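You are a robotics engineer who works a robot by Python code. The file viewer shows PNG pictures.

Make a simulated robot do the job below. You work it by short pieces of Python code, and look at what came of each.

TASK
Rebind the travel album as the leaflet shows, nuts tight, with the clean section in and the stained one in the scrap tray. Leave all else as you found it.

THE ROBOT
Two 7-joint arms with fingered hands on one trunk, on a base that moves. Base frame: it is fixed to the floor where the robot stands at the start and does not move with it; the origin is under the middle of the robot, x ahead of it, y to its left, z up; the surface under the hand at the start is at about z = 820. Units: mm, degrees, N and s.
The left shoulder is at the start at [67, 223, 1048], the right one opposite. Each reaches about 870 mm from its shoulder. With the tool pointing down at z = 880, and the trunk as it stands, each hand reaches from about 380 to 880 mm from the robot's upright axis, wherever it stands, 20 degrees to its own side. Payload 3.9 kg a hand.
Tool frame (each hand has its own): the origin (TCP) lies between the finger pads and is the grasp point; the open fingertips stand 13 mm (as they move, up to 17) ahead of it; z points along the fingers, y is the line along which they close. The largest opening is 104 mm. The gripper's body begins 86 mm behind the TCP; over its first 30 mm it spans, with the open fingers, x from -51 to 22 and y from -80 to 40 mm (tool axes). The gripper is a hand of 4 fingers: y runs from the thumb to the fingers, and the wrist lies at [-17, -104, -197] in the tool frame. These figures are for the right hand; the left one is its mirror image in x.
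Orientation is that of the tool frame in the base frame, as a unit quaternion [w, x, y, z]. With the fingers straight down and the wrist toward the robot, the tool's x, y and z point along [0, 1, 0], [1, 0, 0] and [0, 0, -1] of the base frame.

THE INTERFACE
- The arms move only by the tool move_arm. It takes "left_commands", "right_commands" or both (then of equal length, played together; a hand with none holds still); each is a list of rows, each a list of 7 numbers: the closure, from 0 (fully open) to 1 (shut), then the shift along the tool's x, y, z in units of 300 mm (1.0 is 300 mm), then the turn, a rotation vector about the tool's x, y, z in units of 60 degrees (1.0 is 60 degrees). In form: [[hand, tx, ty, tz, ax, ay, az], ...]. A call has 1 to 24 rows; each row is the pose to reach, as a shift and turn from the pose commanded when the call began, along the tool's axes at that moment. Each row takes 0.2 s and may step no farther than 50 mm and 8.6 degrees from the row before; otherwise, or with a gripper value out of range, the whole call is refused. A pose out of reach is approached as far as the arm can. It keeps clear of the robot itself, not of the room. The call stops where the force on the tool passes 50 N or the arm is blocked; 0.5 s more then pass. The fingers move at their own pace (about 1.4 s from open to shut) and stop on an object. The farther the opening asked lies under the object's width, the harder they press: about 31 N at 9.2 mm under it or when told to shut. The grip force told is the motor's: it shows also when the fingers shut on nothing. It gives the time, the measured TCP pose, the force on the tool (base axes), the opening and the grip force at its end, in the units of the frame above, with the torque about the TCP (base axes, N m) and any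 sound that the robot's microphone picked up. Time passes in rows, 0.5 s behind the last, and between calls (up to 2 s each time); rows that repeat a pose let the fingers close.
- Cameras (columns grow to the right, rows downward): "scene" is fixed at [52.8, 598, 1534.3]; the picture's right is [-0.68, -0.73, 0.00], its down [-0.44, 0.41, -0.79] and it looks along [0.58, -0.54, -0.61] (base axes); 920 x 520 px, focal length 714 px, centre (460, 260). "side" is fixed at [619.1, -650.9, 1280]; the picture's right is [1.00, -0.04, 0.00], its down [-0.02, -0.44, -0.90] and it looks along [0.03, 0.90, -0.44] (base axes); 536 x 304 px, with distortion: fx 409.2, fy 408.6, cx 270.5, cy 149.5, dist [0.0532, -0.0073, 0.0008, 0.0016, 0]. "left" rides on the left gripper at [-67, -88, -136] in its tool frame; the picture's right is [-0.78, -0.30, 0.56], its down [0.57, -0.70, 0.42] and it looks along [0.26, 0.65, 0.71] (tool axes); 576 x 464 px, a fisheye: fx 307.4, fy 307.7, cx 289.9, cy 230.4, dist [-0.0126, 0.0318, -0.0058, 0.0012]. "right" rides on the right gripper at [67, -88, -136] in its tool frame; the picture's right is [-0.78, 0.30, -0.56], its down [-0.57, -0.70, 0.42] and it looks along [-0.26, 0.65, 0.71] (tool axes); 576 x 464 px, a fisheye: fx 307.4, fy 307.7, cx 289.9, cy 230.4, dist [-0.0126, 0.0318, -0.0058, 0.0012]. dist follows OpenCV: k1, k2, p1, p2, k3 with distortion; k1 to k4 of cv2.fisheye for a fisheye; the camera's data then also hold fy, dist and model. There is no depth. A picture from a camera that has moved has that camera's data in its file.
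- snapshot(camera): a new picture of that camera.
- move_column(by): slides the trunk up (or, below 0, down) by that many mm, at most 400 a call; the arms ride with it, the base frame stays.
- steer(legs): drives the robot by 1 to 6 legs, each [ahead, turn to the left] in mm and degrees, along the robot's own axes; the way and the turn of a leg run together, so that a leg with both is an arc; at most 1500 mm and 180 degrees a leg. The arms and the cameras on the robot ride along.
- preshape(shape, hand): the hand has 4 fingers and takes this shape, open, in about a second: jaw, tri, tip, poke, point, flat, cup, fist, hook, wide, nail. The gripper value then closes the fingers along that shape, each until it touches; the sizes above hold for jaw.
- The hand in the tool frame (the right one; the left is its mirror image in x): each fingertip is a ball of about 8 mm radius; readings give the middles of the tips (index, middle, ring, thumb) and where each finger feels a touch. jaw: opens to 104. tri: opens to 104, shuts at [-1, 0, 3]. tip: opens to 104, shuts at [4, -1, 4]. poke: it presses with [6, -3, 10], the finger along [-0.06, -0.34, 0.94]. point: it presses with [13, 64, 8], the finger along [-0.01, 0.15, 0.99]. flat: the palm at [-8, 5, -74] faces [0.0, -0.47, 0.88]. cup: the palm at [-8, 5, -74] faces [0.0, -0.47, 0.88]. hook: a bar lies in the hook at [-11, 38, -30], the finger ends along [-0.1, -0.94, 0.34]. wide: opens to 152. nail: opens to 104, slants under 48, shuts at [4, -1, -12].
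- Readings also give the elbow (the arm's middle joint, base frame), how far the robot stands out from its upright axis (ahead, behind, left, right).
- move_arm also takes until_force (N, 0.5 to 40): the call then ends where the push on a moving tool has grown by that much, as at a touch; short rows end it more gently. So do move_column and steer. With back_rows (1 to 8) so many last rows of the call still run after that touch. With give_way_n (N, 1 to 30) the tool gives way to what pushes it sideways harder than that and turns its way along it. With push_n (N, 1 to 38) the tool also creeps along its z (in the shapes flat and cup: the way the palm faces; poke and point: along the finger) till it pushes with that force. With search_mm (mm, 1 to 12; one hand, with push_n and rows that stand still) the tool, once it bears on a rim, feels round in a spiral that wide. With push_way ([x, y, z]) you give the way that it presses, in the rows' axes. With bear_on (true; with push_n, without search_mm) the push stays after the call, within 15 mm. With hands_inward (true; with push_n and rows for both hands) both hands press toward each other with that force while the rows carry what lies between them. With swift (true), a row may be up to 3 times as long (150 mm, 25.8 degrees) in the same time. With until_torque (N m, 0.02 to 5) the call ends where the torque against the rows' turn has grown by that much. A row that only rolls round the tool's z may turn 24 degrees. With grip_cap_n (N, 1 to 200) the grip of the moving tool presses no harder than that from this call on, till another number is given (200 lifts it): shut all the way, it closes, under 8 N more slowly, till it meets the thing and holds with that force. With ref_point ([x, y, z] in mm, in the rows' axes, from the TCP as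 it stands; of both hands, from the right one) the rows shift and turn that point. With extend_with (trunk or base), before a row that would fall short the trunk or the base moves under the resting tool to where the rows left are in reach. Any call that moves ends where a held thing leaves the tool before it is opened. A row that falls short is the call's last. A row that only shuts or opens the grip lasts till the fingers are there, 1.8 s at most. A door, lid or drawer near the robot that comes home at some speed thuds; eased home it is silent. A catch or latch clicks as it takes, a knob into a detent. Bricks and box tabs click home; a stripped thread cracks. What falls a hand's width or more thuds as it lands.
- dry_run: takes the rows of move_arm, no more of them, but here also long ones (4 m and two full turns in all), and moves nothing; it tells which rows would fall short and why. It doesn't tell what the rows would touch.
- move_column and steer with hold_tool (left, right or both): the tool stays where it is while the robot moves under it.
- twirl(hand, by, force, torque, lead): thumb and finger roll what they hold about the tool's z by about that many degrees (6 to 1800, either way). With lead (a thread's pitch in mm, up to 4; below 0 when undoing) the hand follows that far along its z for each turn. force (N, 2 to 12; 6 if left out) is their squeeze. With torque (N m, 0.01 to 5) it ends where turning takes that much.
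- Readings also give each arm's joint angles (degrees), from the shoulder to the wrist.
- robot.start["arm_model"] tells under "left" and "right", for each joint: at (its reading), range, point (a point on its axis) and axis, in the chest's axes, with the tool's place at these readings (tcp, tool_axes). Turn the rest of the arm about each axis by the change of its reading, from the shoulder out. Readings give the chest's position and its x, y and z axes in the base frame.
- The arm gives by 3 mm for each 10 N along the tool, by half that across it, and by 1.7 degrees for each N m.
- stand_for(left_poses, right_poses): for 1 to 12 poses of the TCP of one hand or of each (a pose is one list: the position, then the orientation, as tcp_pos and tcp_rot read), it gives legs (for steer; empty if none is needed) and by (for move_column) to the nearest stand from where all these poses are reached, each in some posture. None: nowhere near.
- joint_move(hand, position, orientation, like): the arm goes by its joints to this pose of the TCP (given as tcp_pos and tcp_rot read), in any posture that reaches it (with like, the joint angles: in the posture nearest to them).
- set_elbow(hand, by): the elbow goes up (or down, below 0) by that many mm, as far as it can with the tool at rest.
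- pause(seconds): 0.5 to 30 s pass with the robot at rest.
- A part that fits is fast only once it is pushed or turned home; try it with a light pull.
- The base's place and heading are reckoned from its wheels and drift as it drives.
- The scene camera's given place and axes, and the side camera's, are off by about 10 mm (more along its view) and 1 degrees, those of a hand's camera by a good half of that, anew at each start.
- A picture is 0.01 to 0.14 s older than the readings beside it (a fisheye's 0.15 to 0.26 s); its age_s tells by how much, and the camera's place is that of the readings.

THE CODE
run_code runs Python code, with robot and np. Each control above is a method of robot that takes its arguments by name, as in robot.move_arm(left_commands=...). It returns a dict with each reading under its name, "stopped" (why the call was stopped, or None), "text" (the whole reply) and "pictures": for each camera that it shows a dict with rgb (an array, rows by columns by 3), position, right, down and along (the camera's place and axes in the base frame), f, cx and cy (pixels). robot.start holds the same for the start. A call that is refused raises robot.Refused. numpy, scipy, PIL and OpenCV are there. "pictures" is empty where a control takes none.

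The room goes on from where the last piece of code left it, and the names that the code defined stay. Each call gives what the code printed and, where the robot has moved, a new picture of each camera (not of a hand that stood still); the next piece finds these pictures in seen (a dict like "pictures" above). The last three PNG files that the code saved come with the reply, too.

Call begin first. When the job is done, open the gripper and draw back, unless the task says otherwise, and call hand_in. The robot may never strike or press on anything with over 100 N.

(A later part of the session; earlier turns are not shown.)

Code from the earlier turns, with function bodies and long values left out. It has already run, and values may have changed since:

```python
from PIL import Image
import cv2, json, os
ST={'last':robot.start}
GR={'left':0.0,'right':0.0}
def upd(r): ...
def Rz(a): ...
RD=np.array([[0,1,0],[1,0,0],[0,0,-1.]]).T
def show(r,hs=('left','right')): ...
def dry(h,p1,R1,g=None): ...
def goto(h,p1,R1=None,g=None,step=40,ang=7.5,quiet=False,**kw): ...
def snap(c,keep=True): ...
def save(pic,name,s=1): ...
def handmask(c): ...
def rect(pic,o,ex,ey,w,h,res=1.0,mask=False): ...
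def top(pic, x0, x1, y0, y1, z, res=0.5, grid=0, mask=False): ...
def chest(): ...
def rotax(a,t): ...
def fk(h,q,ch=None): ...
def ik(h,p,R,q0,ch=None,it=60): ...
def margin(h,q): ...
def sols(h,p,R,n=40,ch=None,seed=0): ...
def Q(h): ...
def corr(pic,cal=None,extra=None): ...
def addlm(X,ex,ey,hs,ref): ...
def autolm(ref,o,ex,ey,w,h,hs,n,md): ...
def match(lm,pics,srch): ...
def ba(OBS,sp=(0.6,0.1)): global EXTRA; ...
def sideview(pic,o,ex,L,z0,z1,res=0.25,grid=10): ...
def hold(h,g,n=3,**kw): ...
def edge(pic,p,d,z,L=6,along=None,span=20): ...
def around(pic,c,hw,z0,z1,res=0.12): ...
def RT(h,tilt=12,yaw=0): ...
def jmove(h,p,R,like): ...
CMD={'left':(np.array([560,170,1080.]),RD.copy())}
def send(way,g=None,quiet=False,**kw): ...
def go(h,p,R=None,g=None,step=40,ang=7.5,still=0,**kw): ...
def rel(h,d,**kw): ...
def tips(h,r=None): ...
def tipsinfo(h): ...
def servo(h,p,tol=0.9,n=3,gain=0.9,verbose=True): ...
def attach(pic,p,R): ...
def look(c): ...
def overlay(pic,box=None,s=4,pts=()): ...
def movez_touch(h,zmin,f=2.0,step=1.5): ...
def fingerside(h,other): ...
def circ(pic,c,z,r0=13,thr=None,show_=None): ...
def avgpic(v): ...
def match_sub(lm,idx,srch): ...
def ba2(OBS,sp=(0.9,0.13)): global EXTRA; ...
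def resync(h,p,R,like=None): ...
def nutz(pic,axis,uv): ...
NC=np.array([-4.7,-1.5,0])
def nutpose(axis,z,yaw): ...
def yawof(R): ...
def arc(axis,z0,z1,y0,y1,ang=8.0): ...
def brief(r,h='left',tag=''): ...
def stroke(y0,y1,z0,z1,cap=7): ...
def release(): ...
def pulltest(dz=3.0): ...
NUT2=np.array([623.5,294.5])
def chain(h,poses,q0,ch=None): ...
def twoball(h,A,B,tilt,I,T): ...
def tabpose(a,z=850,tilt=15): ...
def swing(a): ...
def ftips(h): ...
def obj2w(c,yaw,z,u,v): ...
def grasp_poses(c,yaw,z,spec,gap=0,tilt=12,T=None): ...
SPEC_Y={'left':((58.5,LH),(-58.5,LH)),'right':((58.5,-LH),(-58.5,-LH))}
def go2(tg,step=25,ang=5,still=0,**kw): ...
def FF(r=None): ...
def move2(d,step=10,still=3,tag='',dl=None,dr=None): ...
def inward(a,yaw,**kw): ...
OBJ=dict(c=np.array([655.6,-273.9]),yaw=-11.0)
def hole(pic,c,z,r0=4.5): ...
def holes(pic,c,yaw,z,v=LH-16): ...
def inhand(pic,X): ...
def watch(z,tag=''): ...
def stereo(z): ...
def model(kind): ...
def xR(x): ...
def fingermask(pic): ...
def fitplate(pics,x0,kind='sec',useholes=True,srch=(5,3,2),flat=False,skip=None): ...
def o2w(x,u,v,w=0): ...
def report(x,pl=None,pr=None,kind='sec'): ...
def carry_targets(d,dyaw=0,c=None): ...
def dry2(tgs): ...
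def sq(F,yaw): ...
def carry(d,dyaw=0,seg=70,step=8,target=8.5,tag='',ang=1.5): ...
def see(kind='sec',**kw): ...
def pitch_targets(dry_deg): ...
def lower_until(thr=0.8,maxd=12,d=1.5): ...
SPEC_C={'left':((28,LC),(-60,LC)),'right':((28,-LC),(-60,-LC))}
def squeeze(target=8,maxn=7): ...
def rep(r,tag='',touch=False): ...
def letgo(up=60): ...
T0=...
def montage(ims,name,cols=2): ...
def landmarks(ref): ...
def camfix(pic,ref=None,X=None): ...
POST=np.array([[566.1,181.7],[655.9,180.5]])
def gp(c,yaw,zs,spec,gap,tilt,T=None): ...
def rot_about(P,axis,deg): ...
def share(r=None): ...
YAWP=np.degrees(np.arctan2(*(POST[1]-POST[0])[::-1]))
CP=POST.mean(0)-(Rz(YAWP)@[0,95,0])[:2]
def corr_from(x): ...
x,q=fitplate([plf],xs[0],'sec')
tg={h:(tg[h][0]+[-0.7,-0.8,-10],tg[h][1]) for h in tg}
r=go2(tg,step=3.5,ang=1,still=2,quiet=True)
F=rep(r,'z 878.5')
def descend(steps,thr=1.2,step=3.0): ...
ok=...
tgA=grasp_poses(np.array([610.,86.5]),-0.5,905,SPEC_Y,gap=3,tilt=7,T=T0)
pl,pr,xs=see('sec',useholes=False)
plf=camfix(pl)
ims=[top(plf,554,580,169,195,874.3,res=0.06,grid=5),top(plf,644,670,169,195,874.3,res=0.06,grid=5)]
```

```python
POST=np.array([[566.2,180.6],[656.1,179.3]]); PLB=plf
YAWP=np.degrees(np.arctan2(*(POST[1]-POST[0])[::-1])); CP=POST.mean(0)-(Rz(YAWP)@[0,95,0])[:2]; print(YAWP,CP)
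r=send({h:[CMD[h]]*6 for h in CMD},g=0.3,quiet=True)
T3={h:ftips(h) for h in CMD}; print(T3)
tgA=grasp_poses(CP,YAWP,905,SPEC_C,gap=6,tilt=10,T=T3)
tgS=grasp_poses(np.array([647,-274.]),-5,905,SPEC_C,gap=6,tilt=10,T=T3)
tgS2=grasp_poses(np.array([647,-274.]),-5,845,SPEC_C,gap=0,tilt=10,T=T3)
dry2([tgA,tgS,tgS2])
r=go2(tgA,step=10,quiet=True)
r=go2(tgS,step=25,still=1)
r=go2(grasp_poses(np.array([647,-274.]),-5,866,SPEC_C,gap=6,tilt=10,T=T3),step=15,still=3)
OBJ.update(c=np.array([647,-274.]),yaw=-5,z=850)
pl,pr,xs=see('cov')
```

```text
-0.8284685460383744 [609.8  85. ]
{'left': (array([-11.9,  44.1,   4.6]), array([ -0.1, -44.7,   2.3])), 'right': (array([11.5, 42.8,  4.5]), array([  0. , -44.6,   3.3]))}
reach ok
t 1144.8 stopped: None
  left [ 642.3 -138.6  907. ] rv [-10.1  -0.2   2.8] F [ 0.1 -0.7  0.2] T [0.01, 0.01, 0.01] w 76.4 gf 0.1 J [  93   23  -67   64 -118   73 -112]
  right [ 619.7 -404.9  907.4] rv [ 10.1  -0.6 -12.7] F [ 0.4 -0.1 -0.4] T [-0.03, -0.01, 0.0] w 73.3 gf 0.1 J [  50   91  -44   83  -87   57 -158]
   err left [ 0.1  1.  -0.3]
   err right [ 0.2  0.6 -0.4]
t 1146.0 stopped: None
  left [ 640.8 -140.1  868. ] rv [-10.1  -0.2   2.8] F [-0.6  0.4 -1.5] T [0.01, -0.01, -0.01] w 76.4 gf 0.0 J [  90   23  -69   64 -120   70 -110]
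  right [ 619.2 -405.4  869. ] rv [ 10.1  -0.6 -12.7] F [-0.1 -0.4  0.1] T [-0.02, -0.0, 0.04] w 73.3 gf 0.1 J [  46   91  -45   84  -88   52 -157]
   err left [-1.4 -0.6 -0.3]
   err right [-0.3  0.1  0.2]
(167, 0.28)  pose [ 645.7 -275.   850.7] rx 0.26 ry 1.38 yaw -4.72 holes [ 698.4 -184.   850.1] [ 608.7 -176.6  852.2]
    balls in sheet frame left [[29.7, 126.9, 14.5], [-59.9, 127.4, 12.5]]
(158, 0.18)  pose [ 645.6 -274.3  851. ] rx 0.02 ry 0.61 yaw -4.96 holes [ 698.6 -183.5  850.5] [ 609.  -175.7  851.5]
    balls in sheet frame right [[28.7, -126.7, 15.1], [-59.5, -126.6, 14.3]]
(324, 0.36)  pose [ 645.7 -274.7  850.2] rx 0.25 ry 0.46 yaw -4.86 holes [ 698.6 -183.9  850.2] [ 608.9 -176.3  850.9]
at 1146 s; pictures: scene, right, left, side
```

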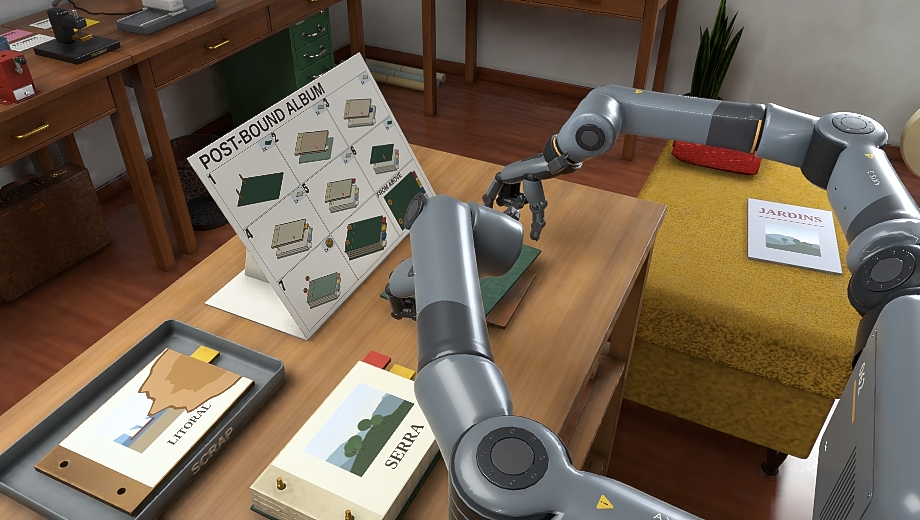

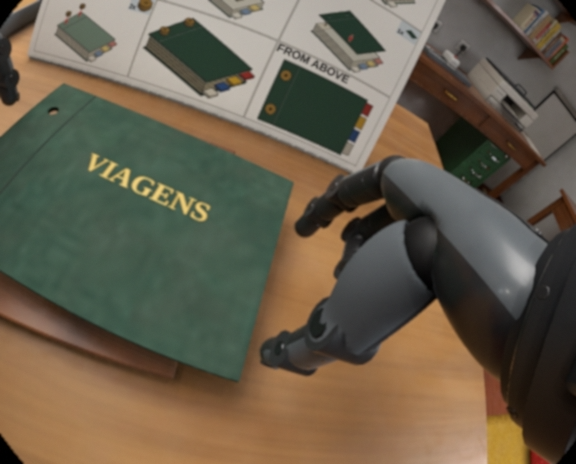

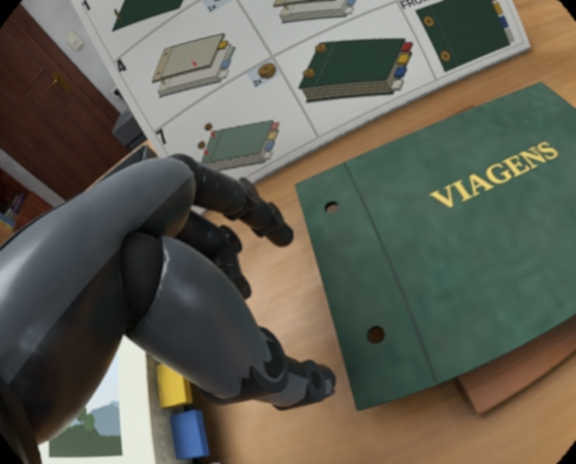

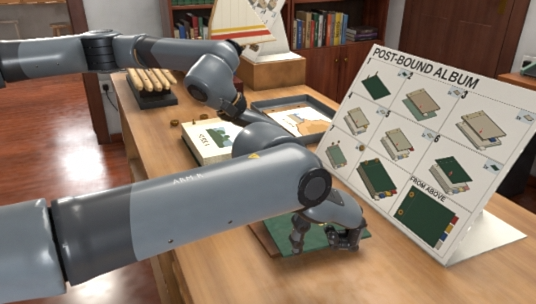

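```python
OBJ.update(c=np.array([645.7,-274.7]),yaw=-4.85,z=850.3)
tg=gp(OBJ['c'],OBJ['yaw'],{'left':(846.2,846.5),'right':(846.3,846.3)},SPEC_C,4,10)
r=go2(tg,step=6,still=3,quiet=True); rep(r,'',True)
pl,pr,xs=see('cov')
inward(3,OBJ['yaw'],tag='in'); inward(1.5,OBJ['yaw'],tag='in')
squeeze(8,maxn=8); rep(ST['last'],'',True); share()
ok=carry([0,0,10],step=3,target=8); share()
OBJ['z']=858.5
pl,pr,xs=see('cov')
```

```text
t 1147.5 | l err [-0.  -0.4  0.6] F [-0.4 -0.2  0.2] | r err [ 1.2  1.2 -0. ] F [-0.   0.1 -0.1] 
(153, 0.35)  pose [ 645.8 -274.5  851. ] rx 0.15 ry 1.00 yaw -4.88 holes [ 698.7 -183.6  850.4] [ 609. -176.  852.]
    balls in sheet frame left [[28.5, 124.3, -4.4], [-61.1, 124.5, -5.8]]
(139, 0.19)  pose [ 646.3 -273.7  851.8] rx -0.03 ry 0.66 yaw -5.03 holes [ 699.5 -183.   851.2] [ 609.8 -175.1  852.3]
    balls in sheet frame right [[29.6, -125.5, -5.7], [-58.5, -125.4, -6.6]]
(292, 0.5)  pose [ 646.2 -274.4  850.7] rx 0.26 ry 0.21 yaw -4.70 holes [ 698.8 -183.4  850.9] [ 609.1 -176.   851.3]
in t 1149.0 | l err [ 0.5  0.8 -0.1] F [-0.1  1.1  0.1] | r err [ 1.5  0.5 -0.2] F [-0.1 -1.   0. ] 
in t 1150.5 | l err [ 1.5  1.7 -0.5] F [-0.1  2.7 -0.1] | r err [ 0.6 -0.7  0.1] F [-0.2 -2.5 -0.4] 
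squeeze t 1152.0 | l err [ 2.   2.8 -0.9] F [0.1 4.2 0.9] | r err [ 1.4 -1.7  0.1] F [ 0.6 -4.3 -0.1] 
squeeze t 1153.8 | l err [1.4 2.4 0.2] F [ 0.1  6.2 -0.1] | r err [ 1.2 -2.6  0.1] F [-0.  -6.2 -0.5] 
squeeze t 1154.9 | l err [ 1.7  3.4 -0.1] F [0.5 7.  0.3] | r err [ 1.5 -3.4 -0.2] F [-0.2 -7.6  0.2] 
tips [[-10.0, 39.9, 3.7], [3.0, -40.7, 2.6]] [[11.0, 43.4, 3.9], [-0.1, -44.8, 3.2]]
 t 1154.9 | l err [ 1.7  3.4 -0.1] F [0.5 7.  0.3] | r err [ 1.5 -3.4 -0.2] F [-0.2 -7.6  0.2] 
       left_touch: [[-16.2, 37.8, 4.0], -, -, [-4.4, -43.5, 1.7]]
       right_touch: [[16.0, 42.1, 5.8], -, -, [5.6, -45.0, 4.5]]
   load index/thumb {'left': array([3.2, 3.7]), 'right': array([4.3, 3.3])}
 t 1156.8 | l err [ 1.1  3.  -0.8] F [ 0.1  7.8 -0.5] | r err [-0.9 -4.  -0.9] F [-0.3 -7.9 -0.3] 
   squeeze 7.8  weight 0.9
   load index/thumb {'left': array([3.7, 4.1]), 'right': array([4.4, 3.4])}
(132, 0.25)  pose [ 639.5 -274.1  859.6] rx 0.69 ry 1.18 yaw -5.51 holes [ 693.4 -183.9  859.8] [ 603.9 -175.3  861.7]
    balls in sheet frame left [[29.0, 121.2, -4.7], [-54.4, 121.6, -8.6]]
(127, 0.22)  pose [ 638.6 -273.6  860.9] rx 0.50 ry 1.15 yaw -5.45 holes [ 692.4 -183.3  860.9] [ 602.9 -174.7  862.7]
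    balls in sheet frame right [[37.3, -121.0, -4.0], [-51.6, -121.3, -6.1]]
(260, 0.29)  pose [ 638.7 -274.2  859.8] rx 0.93 ry 0.78 yaw -5.32 holes [ 692.3 -183.8  860.7] [ 602.7 -175.5  862. ]
at 1157 s; pictures: scene, right, left, side
```

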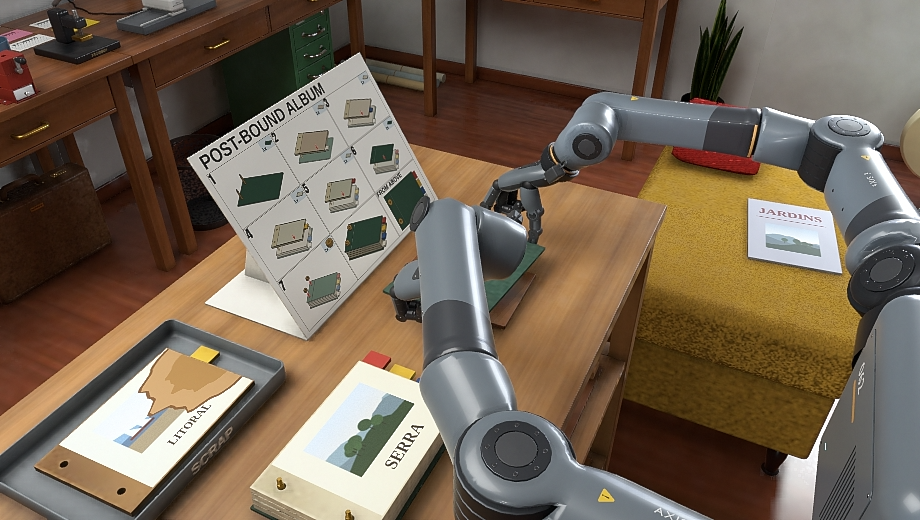

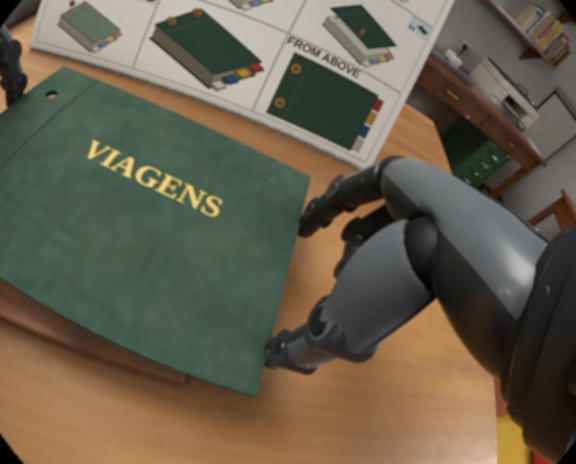

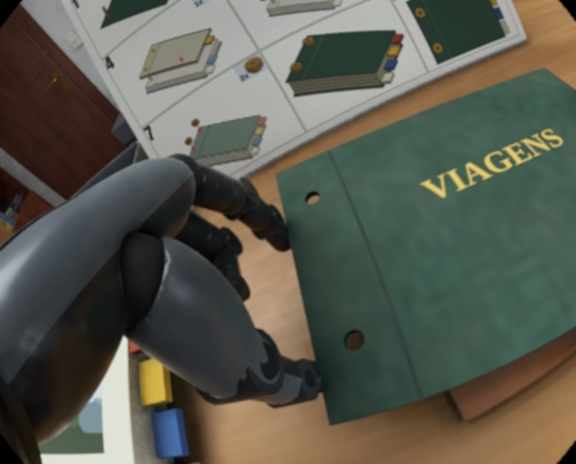

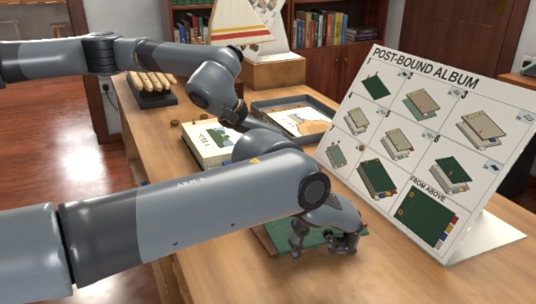

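```python
OBJ.update(c=np.array([639.1,-274.0]),yaw=-5.45,z=859.5)
ok=carry([0,0,27],step=10,target=8)
if ok: ok=carry(np.r_[CP-OBJ['c'],0],dyaw=YAWP-OBJ['yaw'],seg=120,step=14,target=8)
print(OBJ); share()
pl,pr,xs=see('cov')
plf=camfix(pl); x,q=fitplate([plf],xs[0],'cov'); print(q,end=''); report(x,plf,kind='cov'); d,dy=corr_from(x)
print(circ(plf,o2w(x,-45,95),o2w(x,-45,95)[2],4.5),circ(plf,o2w(x,45,95),o2w(x,45,95)[2],4.5))
zz=o2w(x,-45,95)[2]
montage([top(plf,552,580,167,195,zz,res=0.06,grid=5),top(plf,642,670,167,195,o2w(x,45,95)[2],res=0.06,grid=5)],'m.png')
```

```text
t 1158.4 | l err [2.4 4.  0.1] F [ 0.5  8.8 -0.9] | r err [ 1.5 -3.6  0.1] F [-0.5 -8.6 -0.6] 
   squeeze 8.7  weight 1.5
   squeeze 6.8  weight 1.2
   squeeze 8.2  weight 0.8
   squeeze 7.1  weight 1.6
 t 1167.1 | l err [ 0.4  3.4 -0.4] F [ 0.1  9.3 -0.4] | r err [ 2.3 -2.7 -1.8] F [ 0.3 -9.  -0.7] 
   squeeze 9.2  weight 1.1
{'c': array([609.8,  85. ]), 'yaw': np.float64(-0.828468546038374), 'z': np.float64(886.5)}
   load index/thumb {'left': array([4.8, 4.5]), 'right': array([5.1, 3.9])}
(104, 0.19)  pose [611.9  85.5 886.3] rx 0.84 ry 1.61 yaw -0.83 holes [658.3 179.8 886.4] [568.3 181.1 888.9]
    balls in sheet frame left [[29.5, 119.9, -4.7], [-54.6, 121.3, -9.0]]
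(136, 0.28)  pose [610.   85.5 885.9] rx 0.50 ry -0.80 yaw -1.10 holes [656.8 179.6 887.4] [566.9 181.3 886.1]
    balls in sheet frame right [[38.2, -120.0, -4.0], [-49.1, -120.8, -1.4]]
(240, 0.41)  pose [611.7  85.5 886.1] rx 0.95 ry 0.93 yaw -1.03 holes [658.4 179.6 886.9] [568.4 181.2 888.4]
   camfix n 22 nut [ 0.4  0.2 -0.1  0.  -0.1  0. ] res 0.15
(104, 0.2)  pose [612.3  85.7 886.3] rx 0.84 ry 1.61 yaw -0.81 holes [658.7 180.  886.4] [568.7 181.3 888.9]
    balls in sheet frame left [[29.5, 119.9, -4.8], [-54.6, 121.4, -9.2]]
   correction [-2.6 -0.7] dyaw -0.02
[568.3 180.8   4.5] [657.5 179.6   4.7]
at 1167 s; pictures: scene, right, left, side, m.png
```

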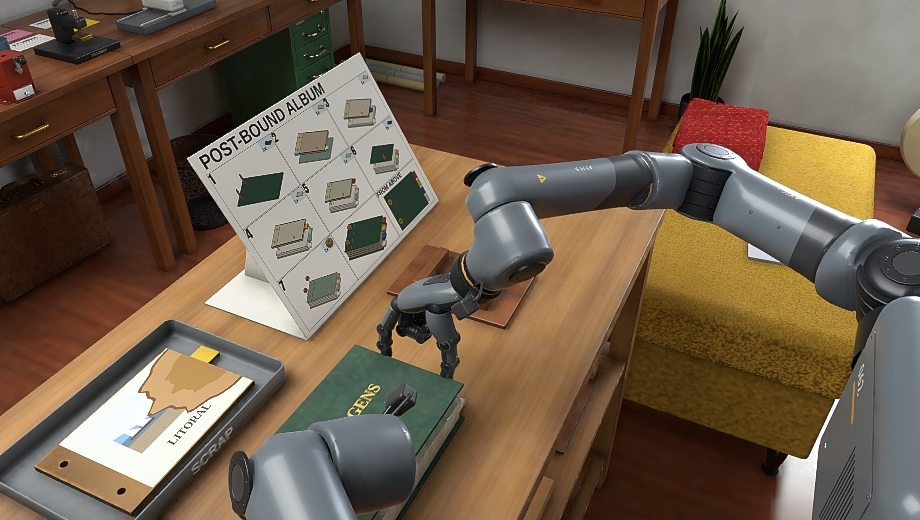

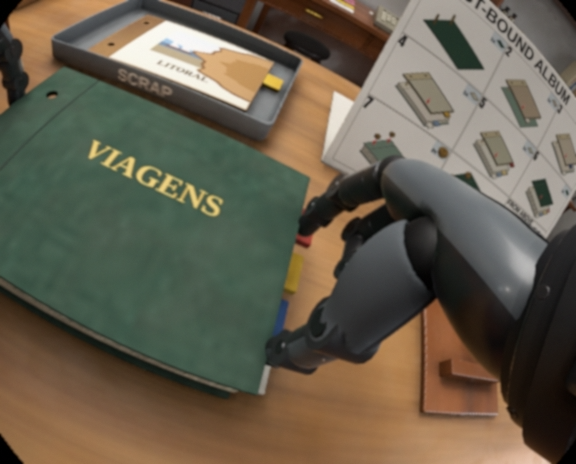

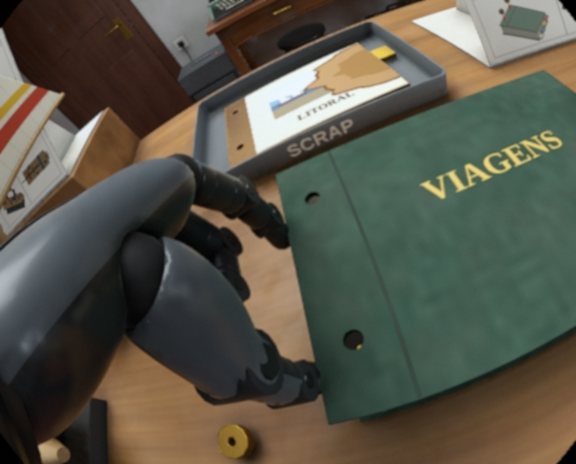

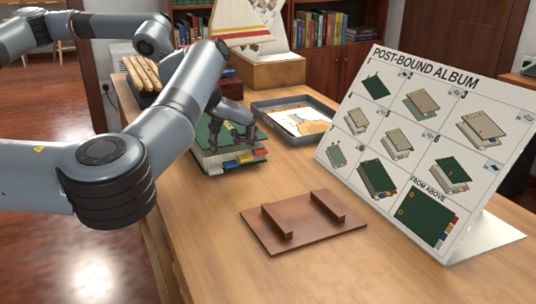

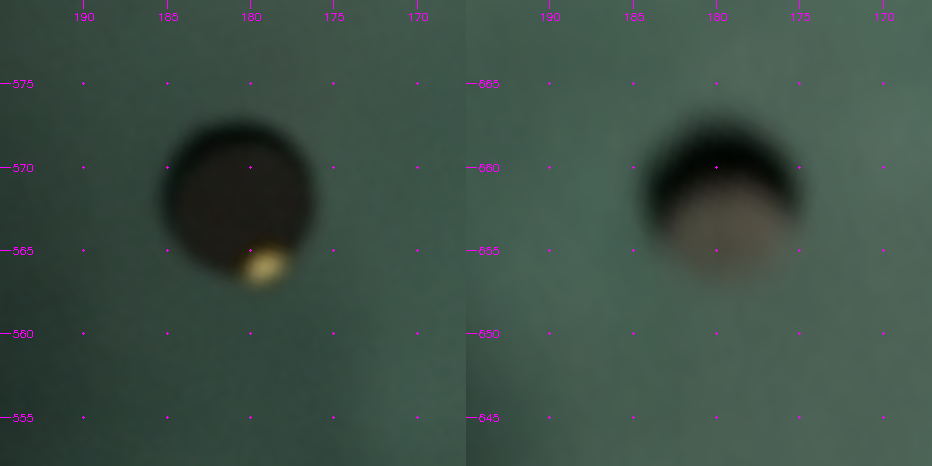

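```python
F=move2([-2.3,-0.3,-5],step=2.5,still=2,tag='corr'); OBJ['z']=881
ok=descend([3.5,3,3],thr=0.6,step=2)
print(ok,OBJ)
pl=look('left')
Image.fromarray(cv2.resize(pl['rgb'][160:380,280:400],None,fx=4,fy=4,interpolation=cv2.INTER_CUBIC)).save('m.png')
```

```text
corr t 1168.1 | l err [ 0.1  3.  -1.5] F [ 0.2  7.6 -1. ] | r err [ 0.9 -2.6 -0.3] F [ 0.1 -8.6 -1.1] 
z 877.5 t 1169.0 | l err [ 0.9  2.7 -1.3] F [-0.3  7.3 -0.8] | r err [-0.2 -2.9 -0. ] F [-0.4 -8.1 -0.7] 
z 874.5 t 1169.9 | l err [ 1.1  2.2 -1.8] F [ 0.4  7.7 -0.7] | r err [ 0.7 -4.2 -0.5] F [ 0.6 -7.4 -0.5] 
z 871.5 t 1171.2 | l err [ 0.7  3.8 -1.4] F [-0.2  8.3 -0.5] | r err [ 0.2 -4.6 -0.8] F [ 0.  -8.4 -0.7] 
True {'c': array([609.8,  85. ]), 'yaw': np.float64(-0.828468546038374), 'z': 871.5}
at 1171 s; pictures: scene, right, left, side, m.png
```

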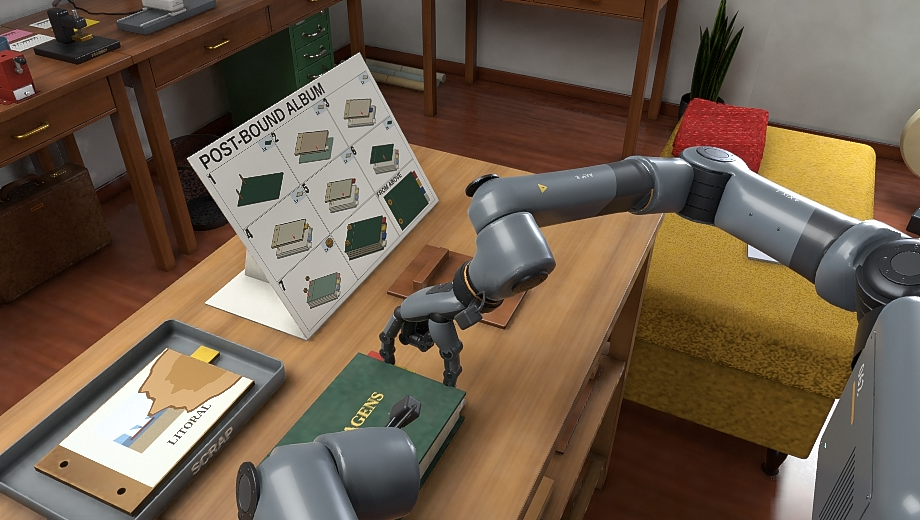

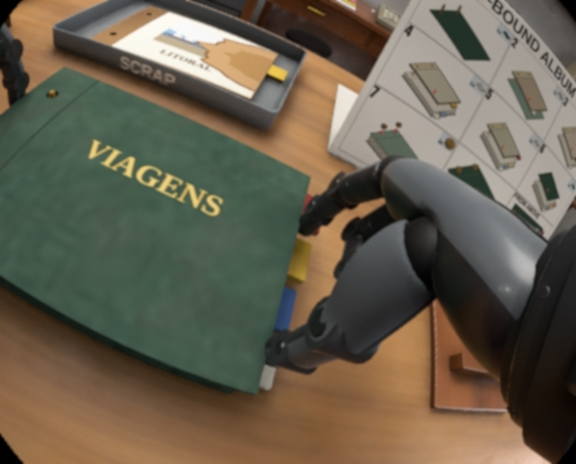

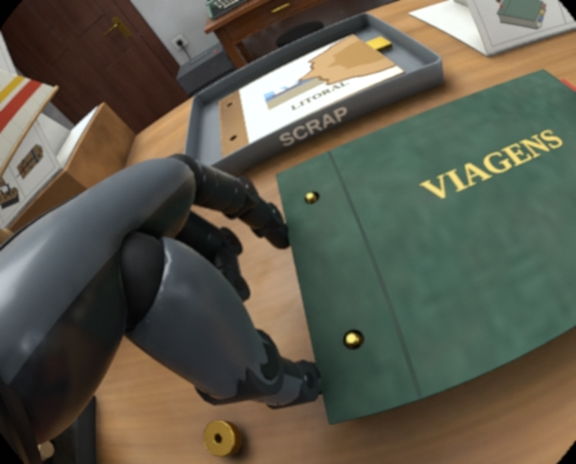

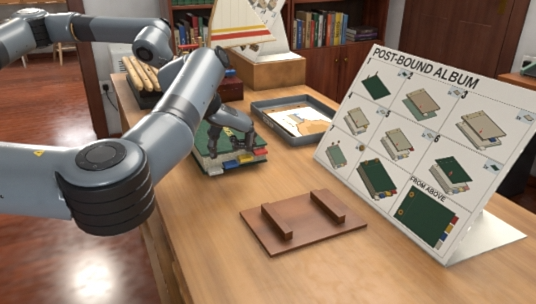

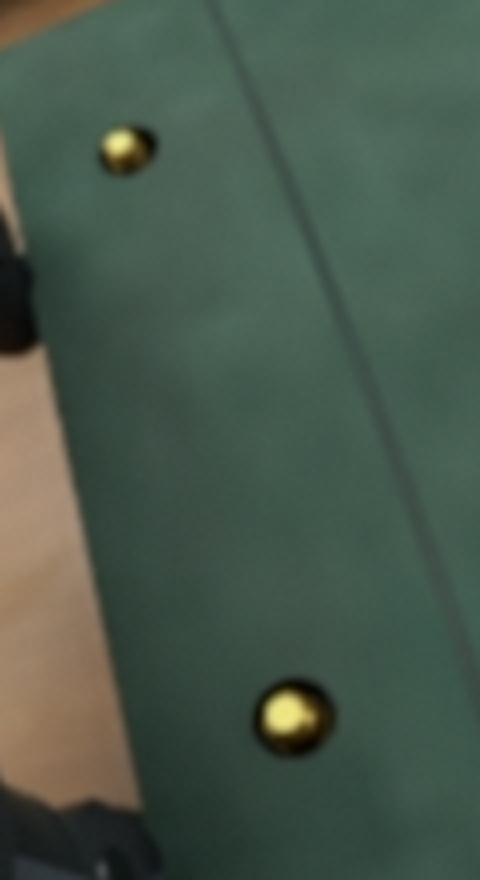

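```python
done={'left':False,'right':False}; tot={'left':0,'right':0}
for i in range(7):
    dz={h:0 if done[h] else -1.5 for h in done}
    F=move2([0,0,0],dl=[0,0,dz['left']],dr=[0,0,dz['right']],step=1.5,still=3,tag='down')
    for h in done: tot[h]+=dz[h]; done[h]=F[h][2]>0.6
    if all(done.values()): break
print(tot); rep(ST['last'],'',True)
letgo(up=40)
OBJ.update(c=CP.copy(),yaw=YAWP,z=865)
pl,pr,xs=see('cov',useholes=False)
Image.fromarray(cv2.resize(pl['rgb'][190:420,290:420],None,fx=4,fy=4,interpolation=cv2.INTER_CUBIC)).save('m.png')
```

```text
down t 1172.4 | l err [0.6 3.4 0.4] F [ 0.2  8.9 -0.8] | r err [ 0.7 -2.1 -1.4] F [-0.1 -8.9 -0.6] 
down t 1173.3 | l err [ 1.3  3.7 -1.3] F [ 0.1  8.8 -0.8] | r err [ 2.6 -2.8 -2.1] F [-0.3 -8.9 -0.2] 
down t 1174.2 | l err [ 0.1  3.5 -1.3] F [ 0.2  9.  -0.9] | r err [ 0.7 -2.9 -0.3] F [-0.  -8.4 -0.5] 
down t 1175.1 | l err [-0.   2.9 -0.9] F [ 0.7  8.6 -0. ] | r err [ 1.  -3.  -0.7] F [-0.3 -8.3  0.3] 
down t 1176.1 | l err [ 0.2  3.4 -2.5] F [ 0.1  9.1 -0.3] | r err [ 1.  -3.   0.4] F [-1.2 -8.8  1.3] 
down t 1177.2 | l err [ 0.1  3.5 -1.5] F [0.4 8.7 1.2] | r err [ 0.3 -3.7 -0.7] F [-0.8 -9.   1.6] 
{'left': -9.0, 'right': -7.5}
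 t 1177.2 | l err [ 0.1  3.5 -1.5] F [0.4 8.7 1.2] | r err [ 0.3 -3.7 -0.7] F [-0.8 -9.   1.6] 
       left_touch: [[-15.7, 40.8, 3.8], -, -, [-3.8, -42.9, 0.9]]
       right_touch: [[15.9, 44.0, 6.1], -, -, [5.5, -45.5, 2.5]]
ease t 1179.1 | l err [0.4 0.9 1. ] F [0.  4.5 0.9] | r err [ 0.7 -1.3  1. ] F [-0.5 -4.  -0.1] 
t 1180.7 stopped: stopped in row 6 (left hand): the held thing left the tool; the commanded pose is now the measured one
  left [598.2 214.8 862.2] rv [-10.2  -0.7   7.3] F [1.3 0.6 0. ] T [-0.04, 0.01, -0.02] w 71.9 gf 0.0 J [  69   83  -64  103 -104   56 -127]
  right [598.7 -43.9 865.6] rv [10.1 -0.2 -7.7] F [ 0.8 -0.4 -0.5] T [0.0, 0.01, -0.01] w 71.5 gf 0.0 J [  72   54  -57   98 -122   76 -110]
   # left_touch: [-, -, -, [-6.6, -45.7, 2.5]]
   # right_touch: [[12.8, 48.2, 5.5], -, -, [7.8, -45.2, 3.9]]
   # stopped in row 6 (left hand): the held thing left the tool; the commanded pose is now the measured one
   err left [0. 0. 0.]
   err right [0. 0. 0.]
ease t 1180.7 | l err [0. 0. 0.] F [ 0.   0.5 -0.3] | r err [0. 0. 0.] F [ 0.1 -0.3  0.3] stopped in row 6 (left hand): the held thing left the tool; the commanded pose is now the measured one
open t 1182.6 | l err [-0.1 -0.7 -1.3] F [-0.4 -0.1 -0.2] | r err [ 0.7 -1.1  0.2] F [-0.2 -0.1  0. ] 
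up t 1183.7 | l err [ 0.8 -0.9  0.2] F [-0.1 -0.1  0.2] | r err [-0.8  0.1 -0.6] F [ 0.4 -0.6  0.1] 
(122, 0.21)  pose [609.7  85.8 866.6] rx 0.07 ry 1.23 yaw -0.71 holes [655.8 180.2 865.7] [565.8 181.3 867.6]
    balls in sheet frame left [[30.5, 127.3, 34.7], [-57.0, 125.3, 31.8]]
(155, 0.16)  pose [608.8  85.2 866.5] rx 0.10 ry 0.64 yaw -0.78 holes [655.1 179.5 866.2] [565.1 180.8 867.2]
    balls in sheet frame right [[34.8, -126.3, 36.3], [-54.1, -126.3, 35.0]]
(276, 0.29)  pose [608.9  85.5 867.2] rx -0.00 ry 1.17 yaw -0.87 holes [655.3 179.8 866.3] [565.4 181.1 868.1]
at 1184 s; pictures: scene, right, left, side, m.png
```

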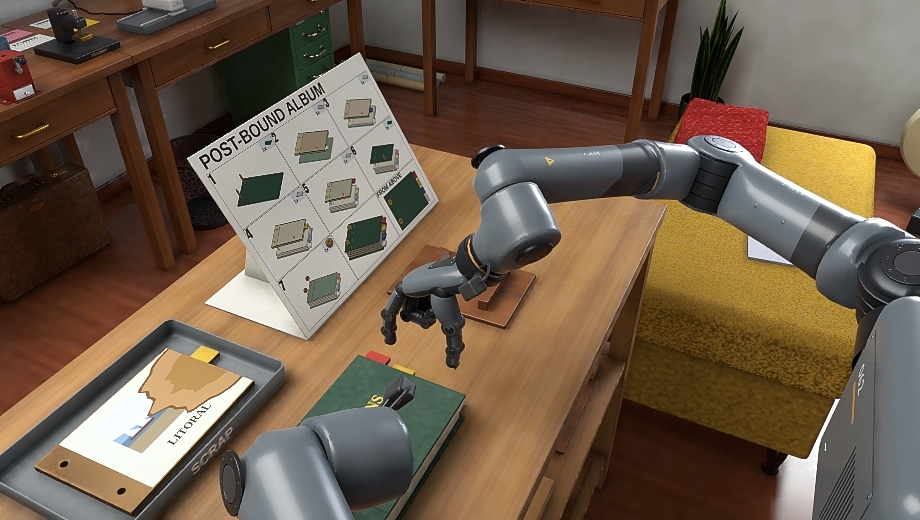

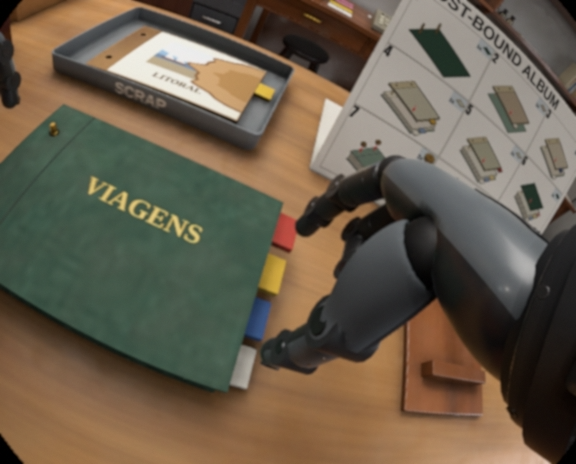

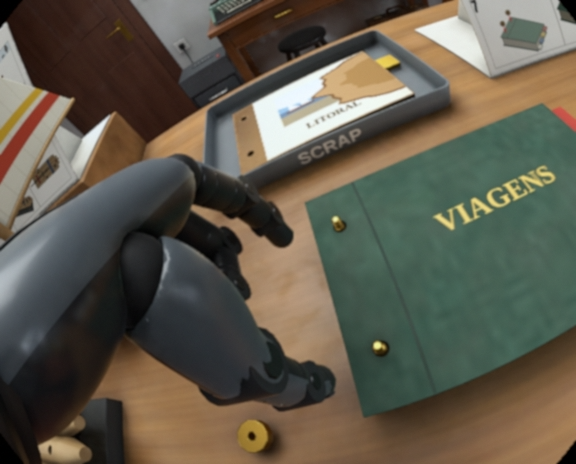

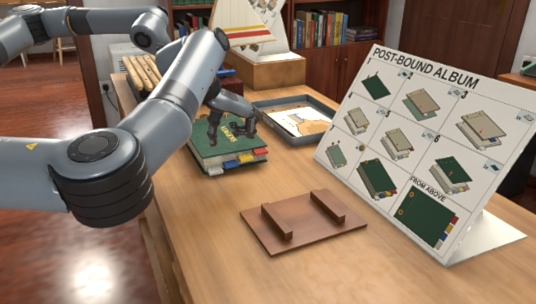

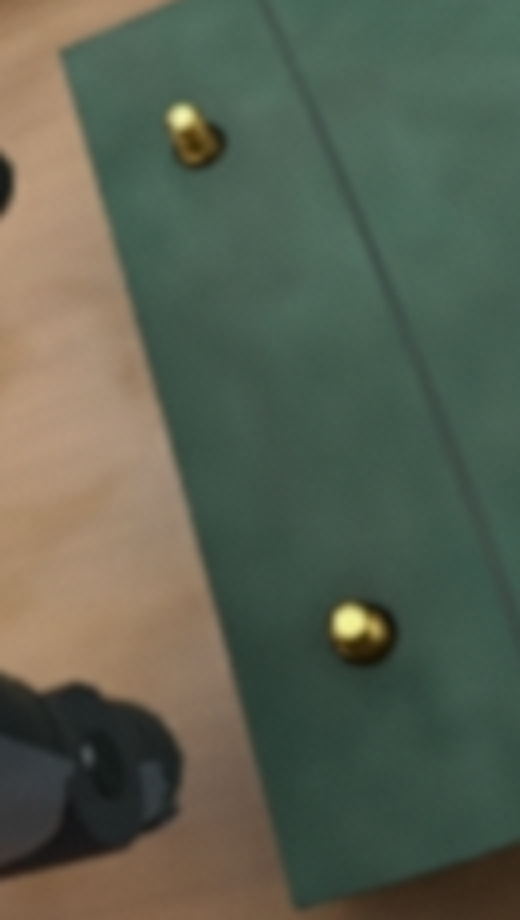

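```python
r=go2({h:(CMD[h][0]+[0,0,40],CMD[h][1]) for h in CMD},quiet=True)
resync('right',[560,-270,970],Rz(-10)@RT('right',7),like=[60,80,-55,95,-105,65,-130])
r=upd(robot.preshape(shape='nail',hand='left')); GR['left']=0
resync('left',[623,290,930],Rz(0)@RD,[70,66,-52,90,-112,75,-140])
p,R=nutpose(NUT2,850,10)
go('left',p,R,g=0.62,step=20,still=4)
print(ST['last']['left_fingertips'])
pl=look('left'); s=circ(pl,NUT2,833); s2=circ(pl,s[:2],833,2.7); print(s,s2,pl['tcp'][0],CMD['left'][0])
montage([top(pl,590,660,260,330,833,0.12,10),overlay(pl,(200,200,400,400),3)],'m.png')
```

```text
t 1186.4 stopped: None
  right [ 560.4 -269.3  968.9] rv [  6.9  -0.6 -10. ] F [0.4 0.1 0.1] T [-0.01, -0.01, -0.04] w 75.7 gf 0.0 J [  64   93  -44  105  -95   71 -135]
   err [ 0.4  0.7 -1.1]
t 1188.5 stopped: None
  left [623.  290.3 929.1] rv [-0.1  0.1  0.2] F [0.1 0.4 0.2] T [-0.04, -0.03, -0.04] w 98.3 gf 0.0 J [  63   82  -47   91 -100   68 -154]
   err [-0.   0.3 -0.9]
t 1190.4 stopped: None
  left [623.8 299.3 848.1] rv [-0.1 -0.1 10.1] F [-0.4 -0.1 -0.8] T [-0.01, -0.01, 0.02] w 39.6 gf 0.0 J [  58   81  -51   94 -111   64 -138]
   err left [-0.3 -0.1 -1.9]
[[-10.3, 26.8, -11.9], [11.2, -4.1, -46.3], [29.5, -6.4, -53.9], [-1.0, -28.2, -13.1]]
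[624.3 295.1  11.9] [624.8 295.4   3.2] [623.5 299.5 849. ] [624.2 299.4 850. ]
at 1190 s; pictures: scene, right, left, side, m.png
```

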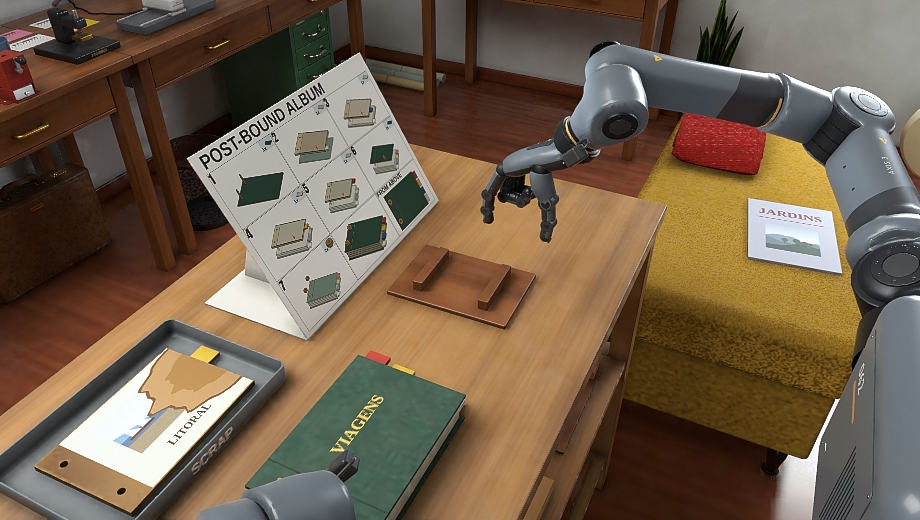

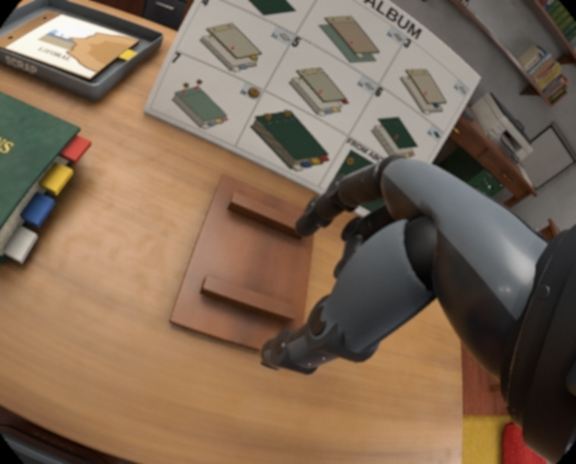

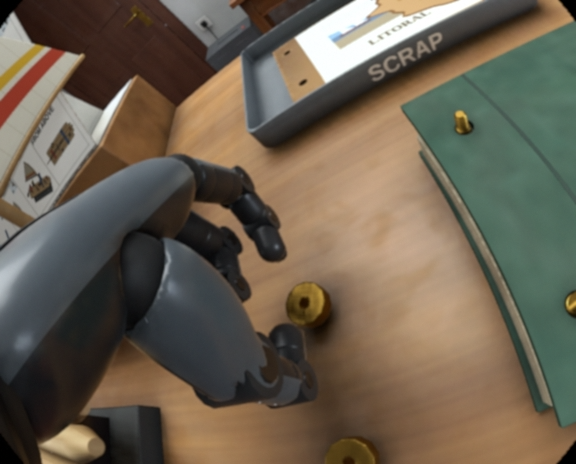

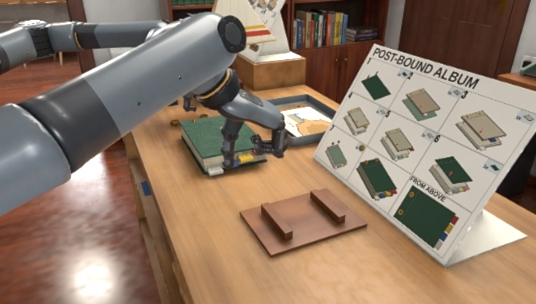

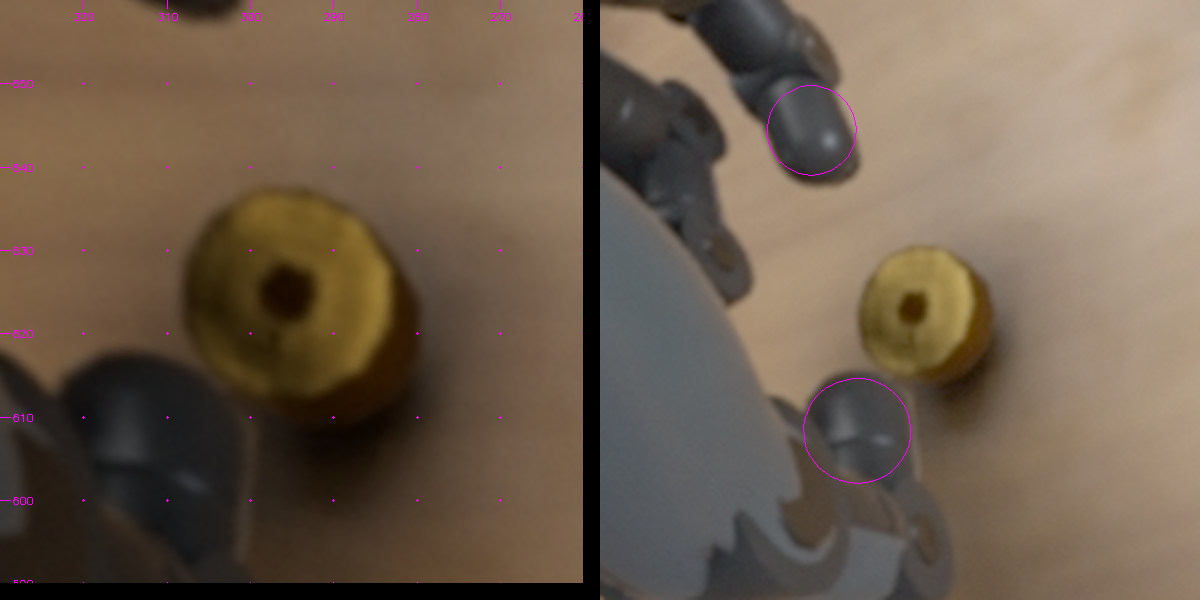

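```python
NUT2=np.array([625.2,295.3])
p,R=nutpose(NUT2,824,10); go('left',p,R,step=8,still=2,quiet=True)
r=movez_touch('left',812,f=1.8)
rel('left',[0,0,0.9],still=1,quiet=True)
r=hold('left',1.0,6,grip_cap_n=7); brief(r,tag='shut'); print(r['left_fingertips'],r['left_touch'])
p0=look('left')
r=rel('left',[0,0,25],step=6,still=2,quiet=True); brief(r,tag='lift')
p1=look('left')
def nut_in_hand(pic,ztool):
    """centre of the nut's top face in the tool frame, given its depth along the tool's z"""
    d=attach(pic,np.zeros(3),RD); c0=(RD@NC)[:2]
    s=circ(d,c0,-ztool,13); s2=circ(d,s[:2],-ztool,2.9)
    return RD.T@np.r_[s[:2],-ztool],s[2],RD.T@np.r_[s2[:2],-ztool],s2[2],d
zt=-(832.6-p0['tcp'][0][2]); print(zt,CMD['left'][0])
ims=[]
for p_ in (p0,p1):
    o=nut_in_hand(p_,zt); print(o[:4]); ims.append(top(o[4],-25,25,-30,20,-zt,0.1,5))
montage(ims,'m.png')
```

```text
t 1193.6 stopped: stopped in row 7 (left hand): the force on the tool changed by as much as was asked; the commanded pose now lies on the row's line, as far along as the tool got
  left [625.1 299.9 817.1] rv [-0.1 -0.1 10.1] F [ 0.6 -0.8  0.8] T [-0.0, -0.01, 0.0] w 39.7 gf 0.0 J [  56   79  -53   94 -114   60 -137]
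   # left_touch: [-, -, -, [-6.7, -24.0, -4.4]]
   # stopped in row 7 (left hand): the force on the tool changed by as much as was asked; the commanded pose now lies on the row's line, as far along as the tool got
   err left [0. 0. 0.]
shut t 1196.6 p [626.3 300.7 817.1] F [ 0.  -0.1  0.1] Tz -0.03 w 20.8 gf 2.7  
[[-9.0, 16.2, -12.0], [11.6, -2.9, -54.6], [29.9, -6.1, -61.4], [0.1, -21.1, -12.6]] [[-6.3, 11.1, -10.4], None, None, [-0.9, -13.9, -14.0]]
lift t 1198.5 p [625.3 299.6 842.3] F [-0.  -0.1 -0.4] Tz 0.0 w 20.8 gf 3.6  
-14.905461324177281 [625.9 300.2 843. ]
(array([ -3.1,  -1.9, -14.9]), np.float64(12.52), array([ -3.3,  -1.7, -14.9]), np.float64(3.29))
(array([ -0.1,  -2.9, -14.9]), np.float64(15.35), array([ -3.1,  -2.2, -14.9]), np.float64(3.13))
at 1198 s; pictures: scene, left, side, m.png
```

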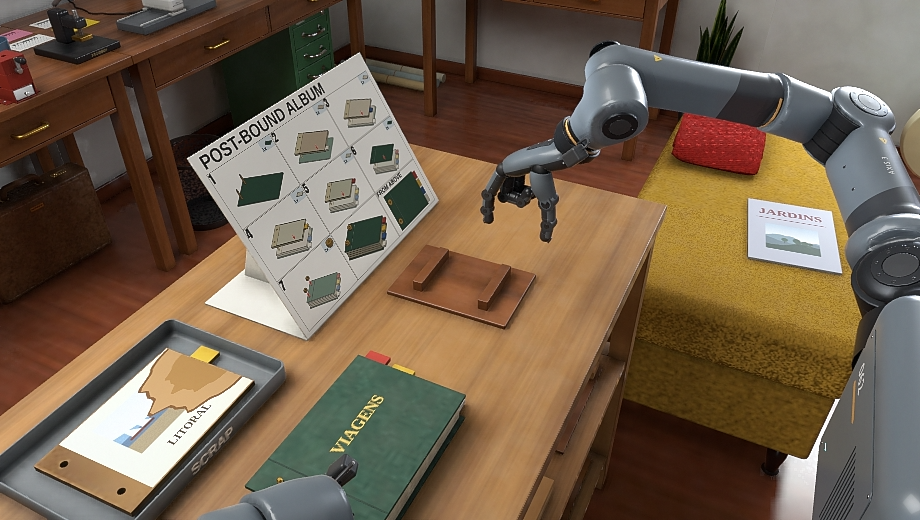

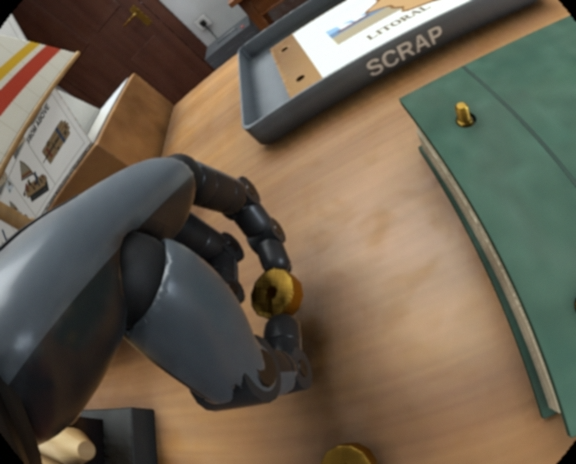

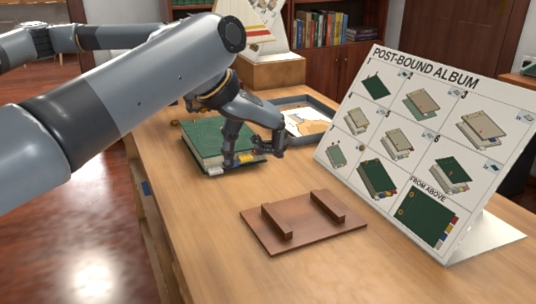

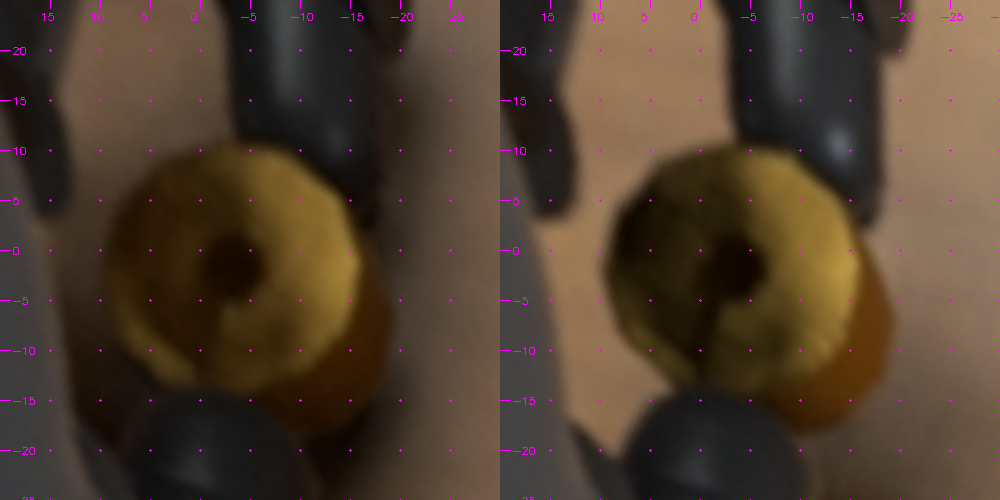

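```python
NC0=NC.copy(); NC=np.array([-3.2,-1.9,0])
AX=POST[1].copy()
go('left',CMD['left'][0]*[1,1,0]+[0,0,895],step=12,quiet=True)
p,R=nutpose(AX,893,90); r=go('left',p,R,step=15,ang=6,still=4)
p2=look('left'); o=nut_in_hand(p2,-14.9); print(o[:4])
# picture attached to the commanded pose, so that the offsets are those to command
pcmd=attach(p2,*CMD['left'])
montage([top(o[4],-25,25,-30,20,14.9,0.1,5),top(pcmd,AX[0]-15,AX[0]+15,AX[1]-15,AX[1]+15,874.3,0.06,5),top(pcmd,AX[0]-15,AX[0]+15,AX[1]-15,AX[1]+15,864.8,0.06,5)],'m.png',3)
print(p2['tcp'][0],CMD['left'][0])
```

```text
t 1203.5 stopped: None
  left [652.  180.6 893.3] rv [ 0.3  0.2 89.9] F [ 0.4 -0.5  0. ] T [-0.0, -0.01, 0.03] w 20.6 gf 3.2 J [  94   40  -78   55 -112  113  -63]
   # left_touch: [[-5.6, 12.2, -11.8], -, -, [0.2, -14.0, -12.3]]
   err left [-0.9 -0.6  0.3]
(array([ -3.4,  -2. , -14.9]), np.float64(12.65), array([ -3.2,  -2. , -14.9]), np.float64(3.08))
[651.6 180.  893.3] [652.9 181.2 893. ]
at 1204 s; pictures: scene, left, side, m.png
```

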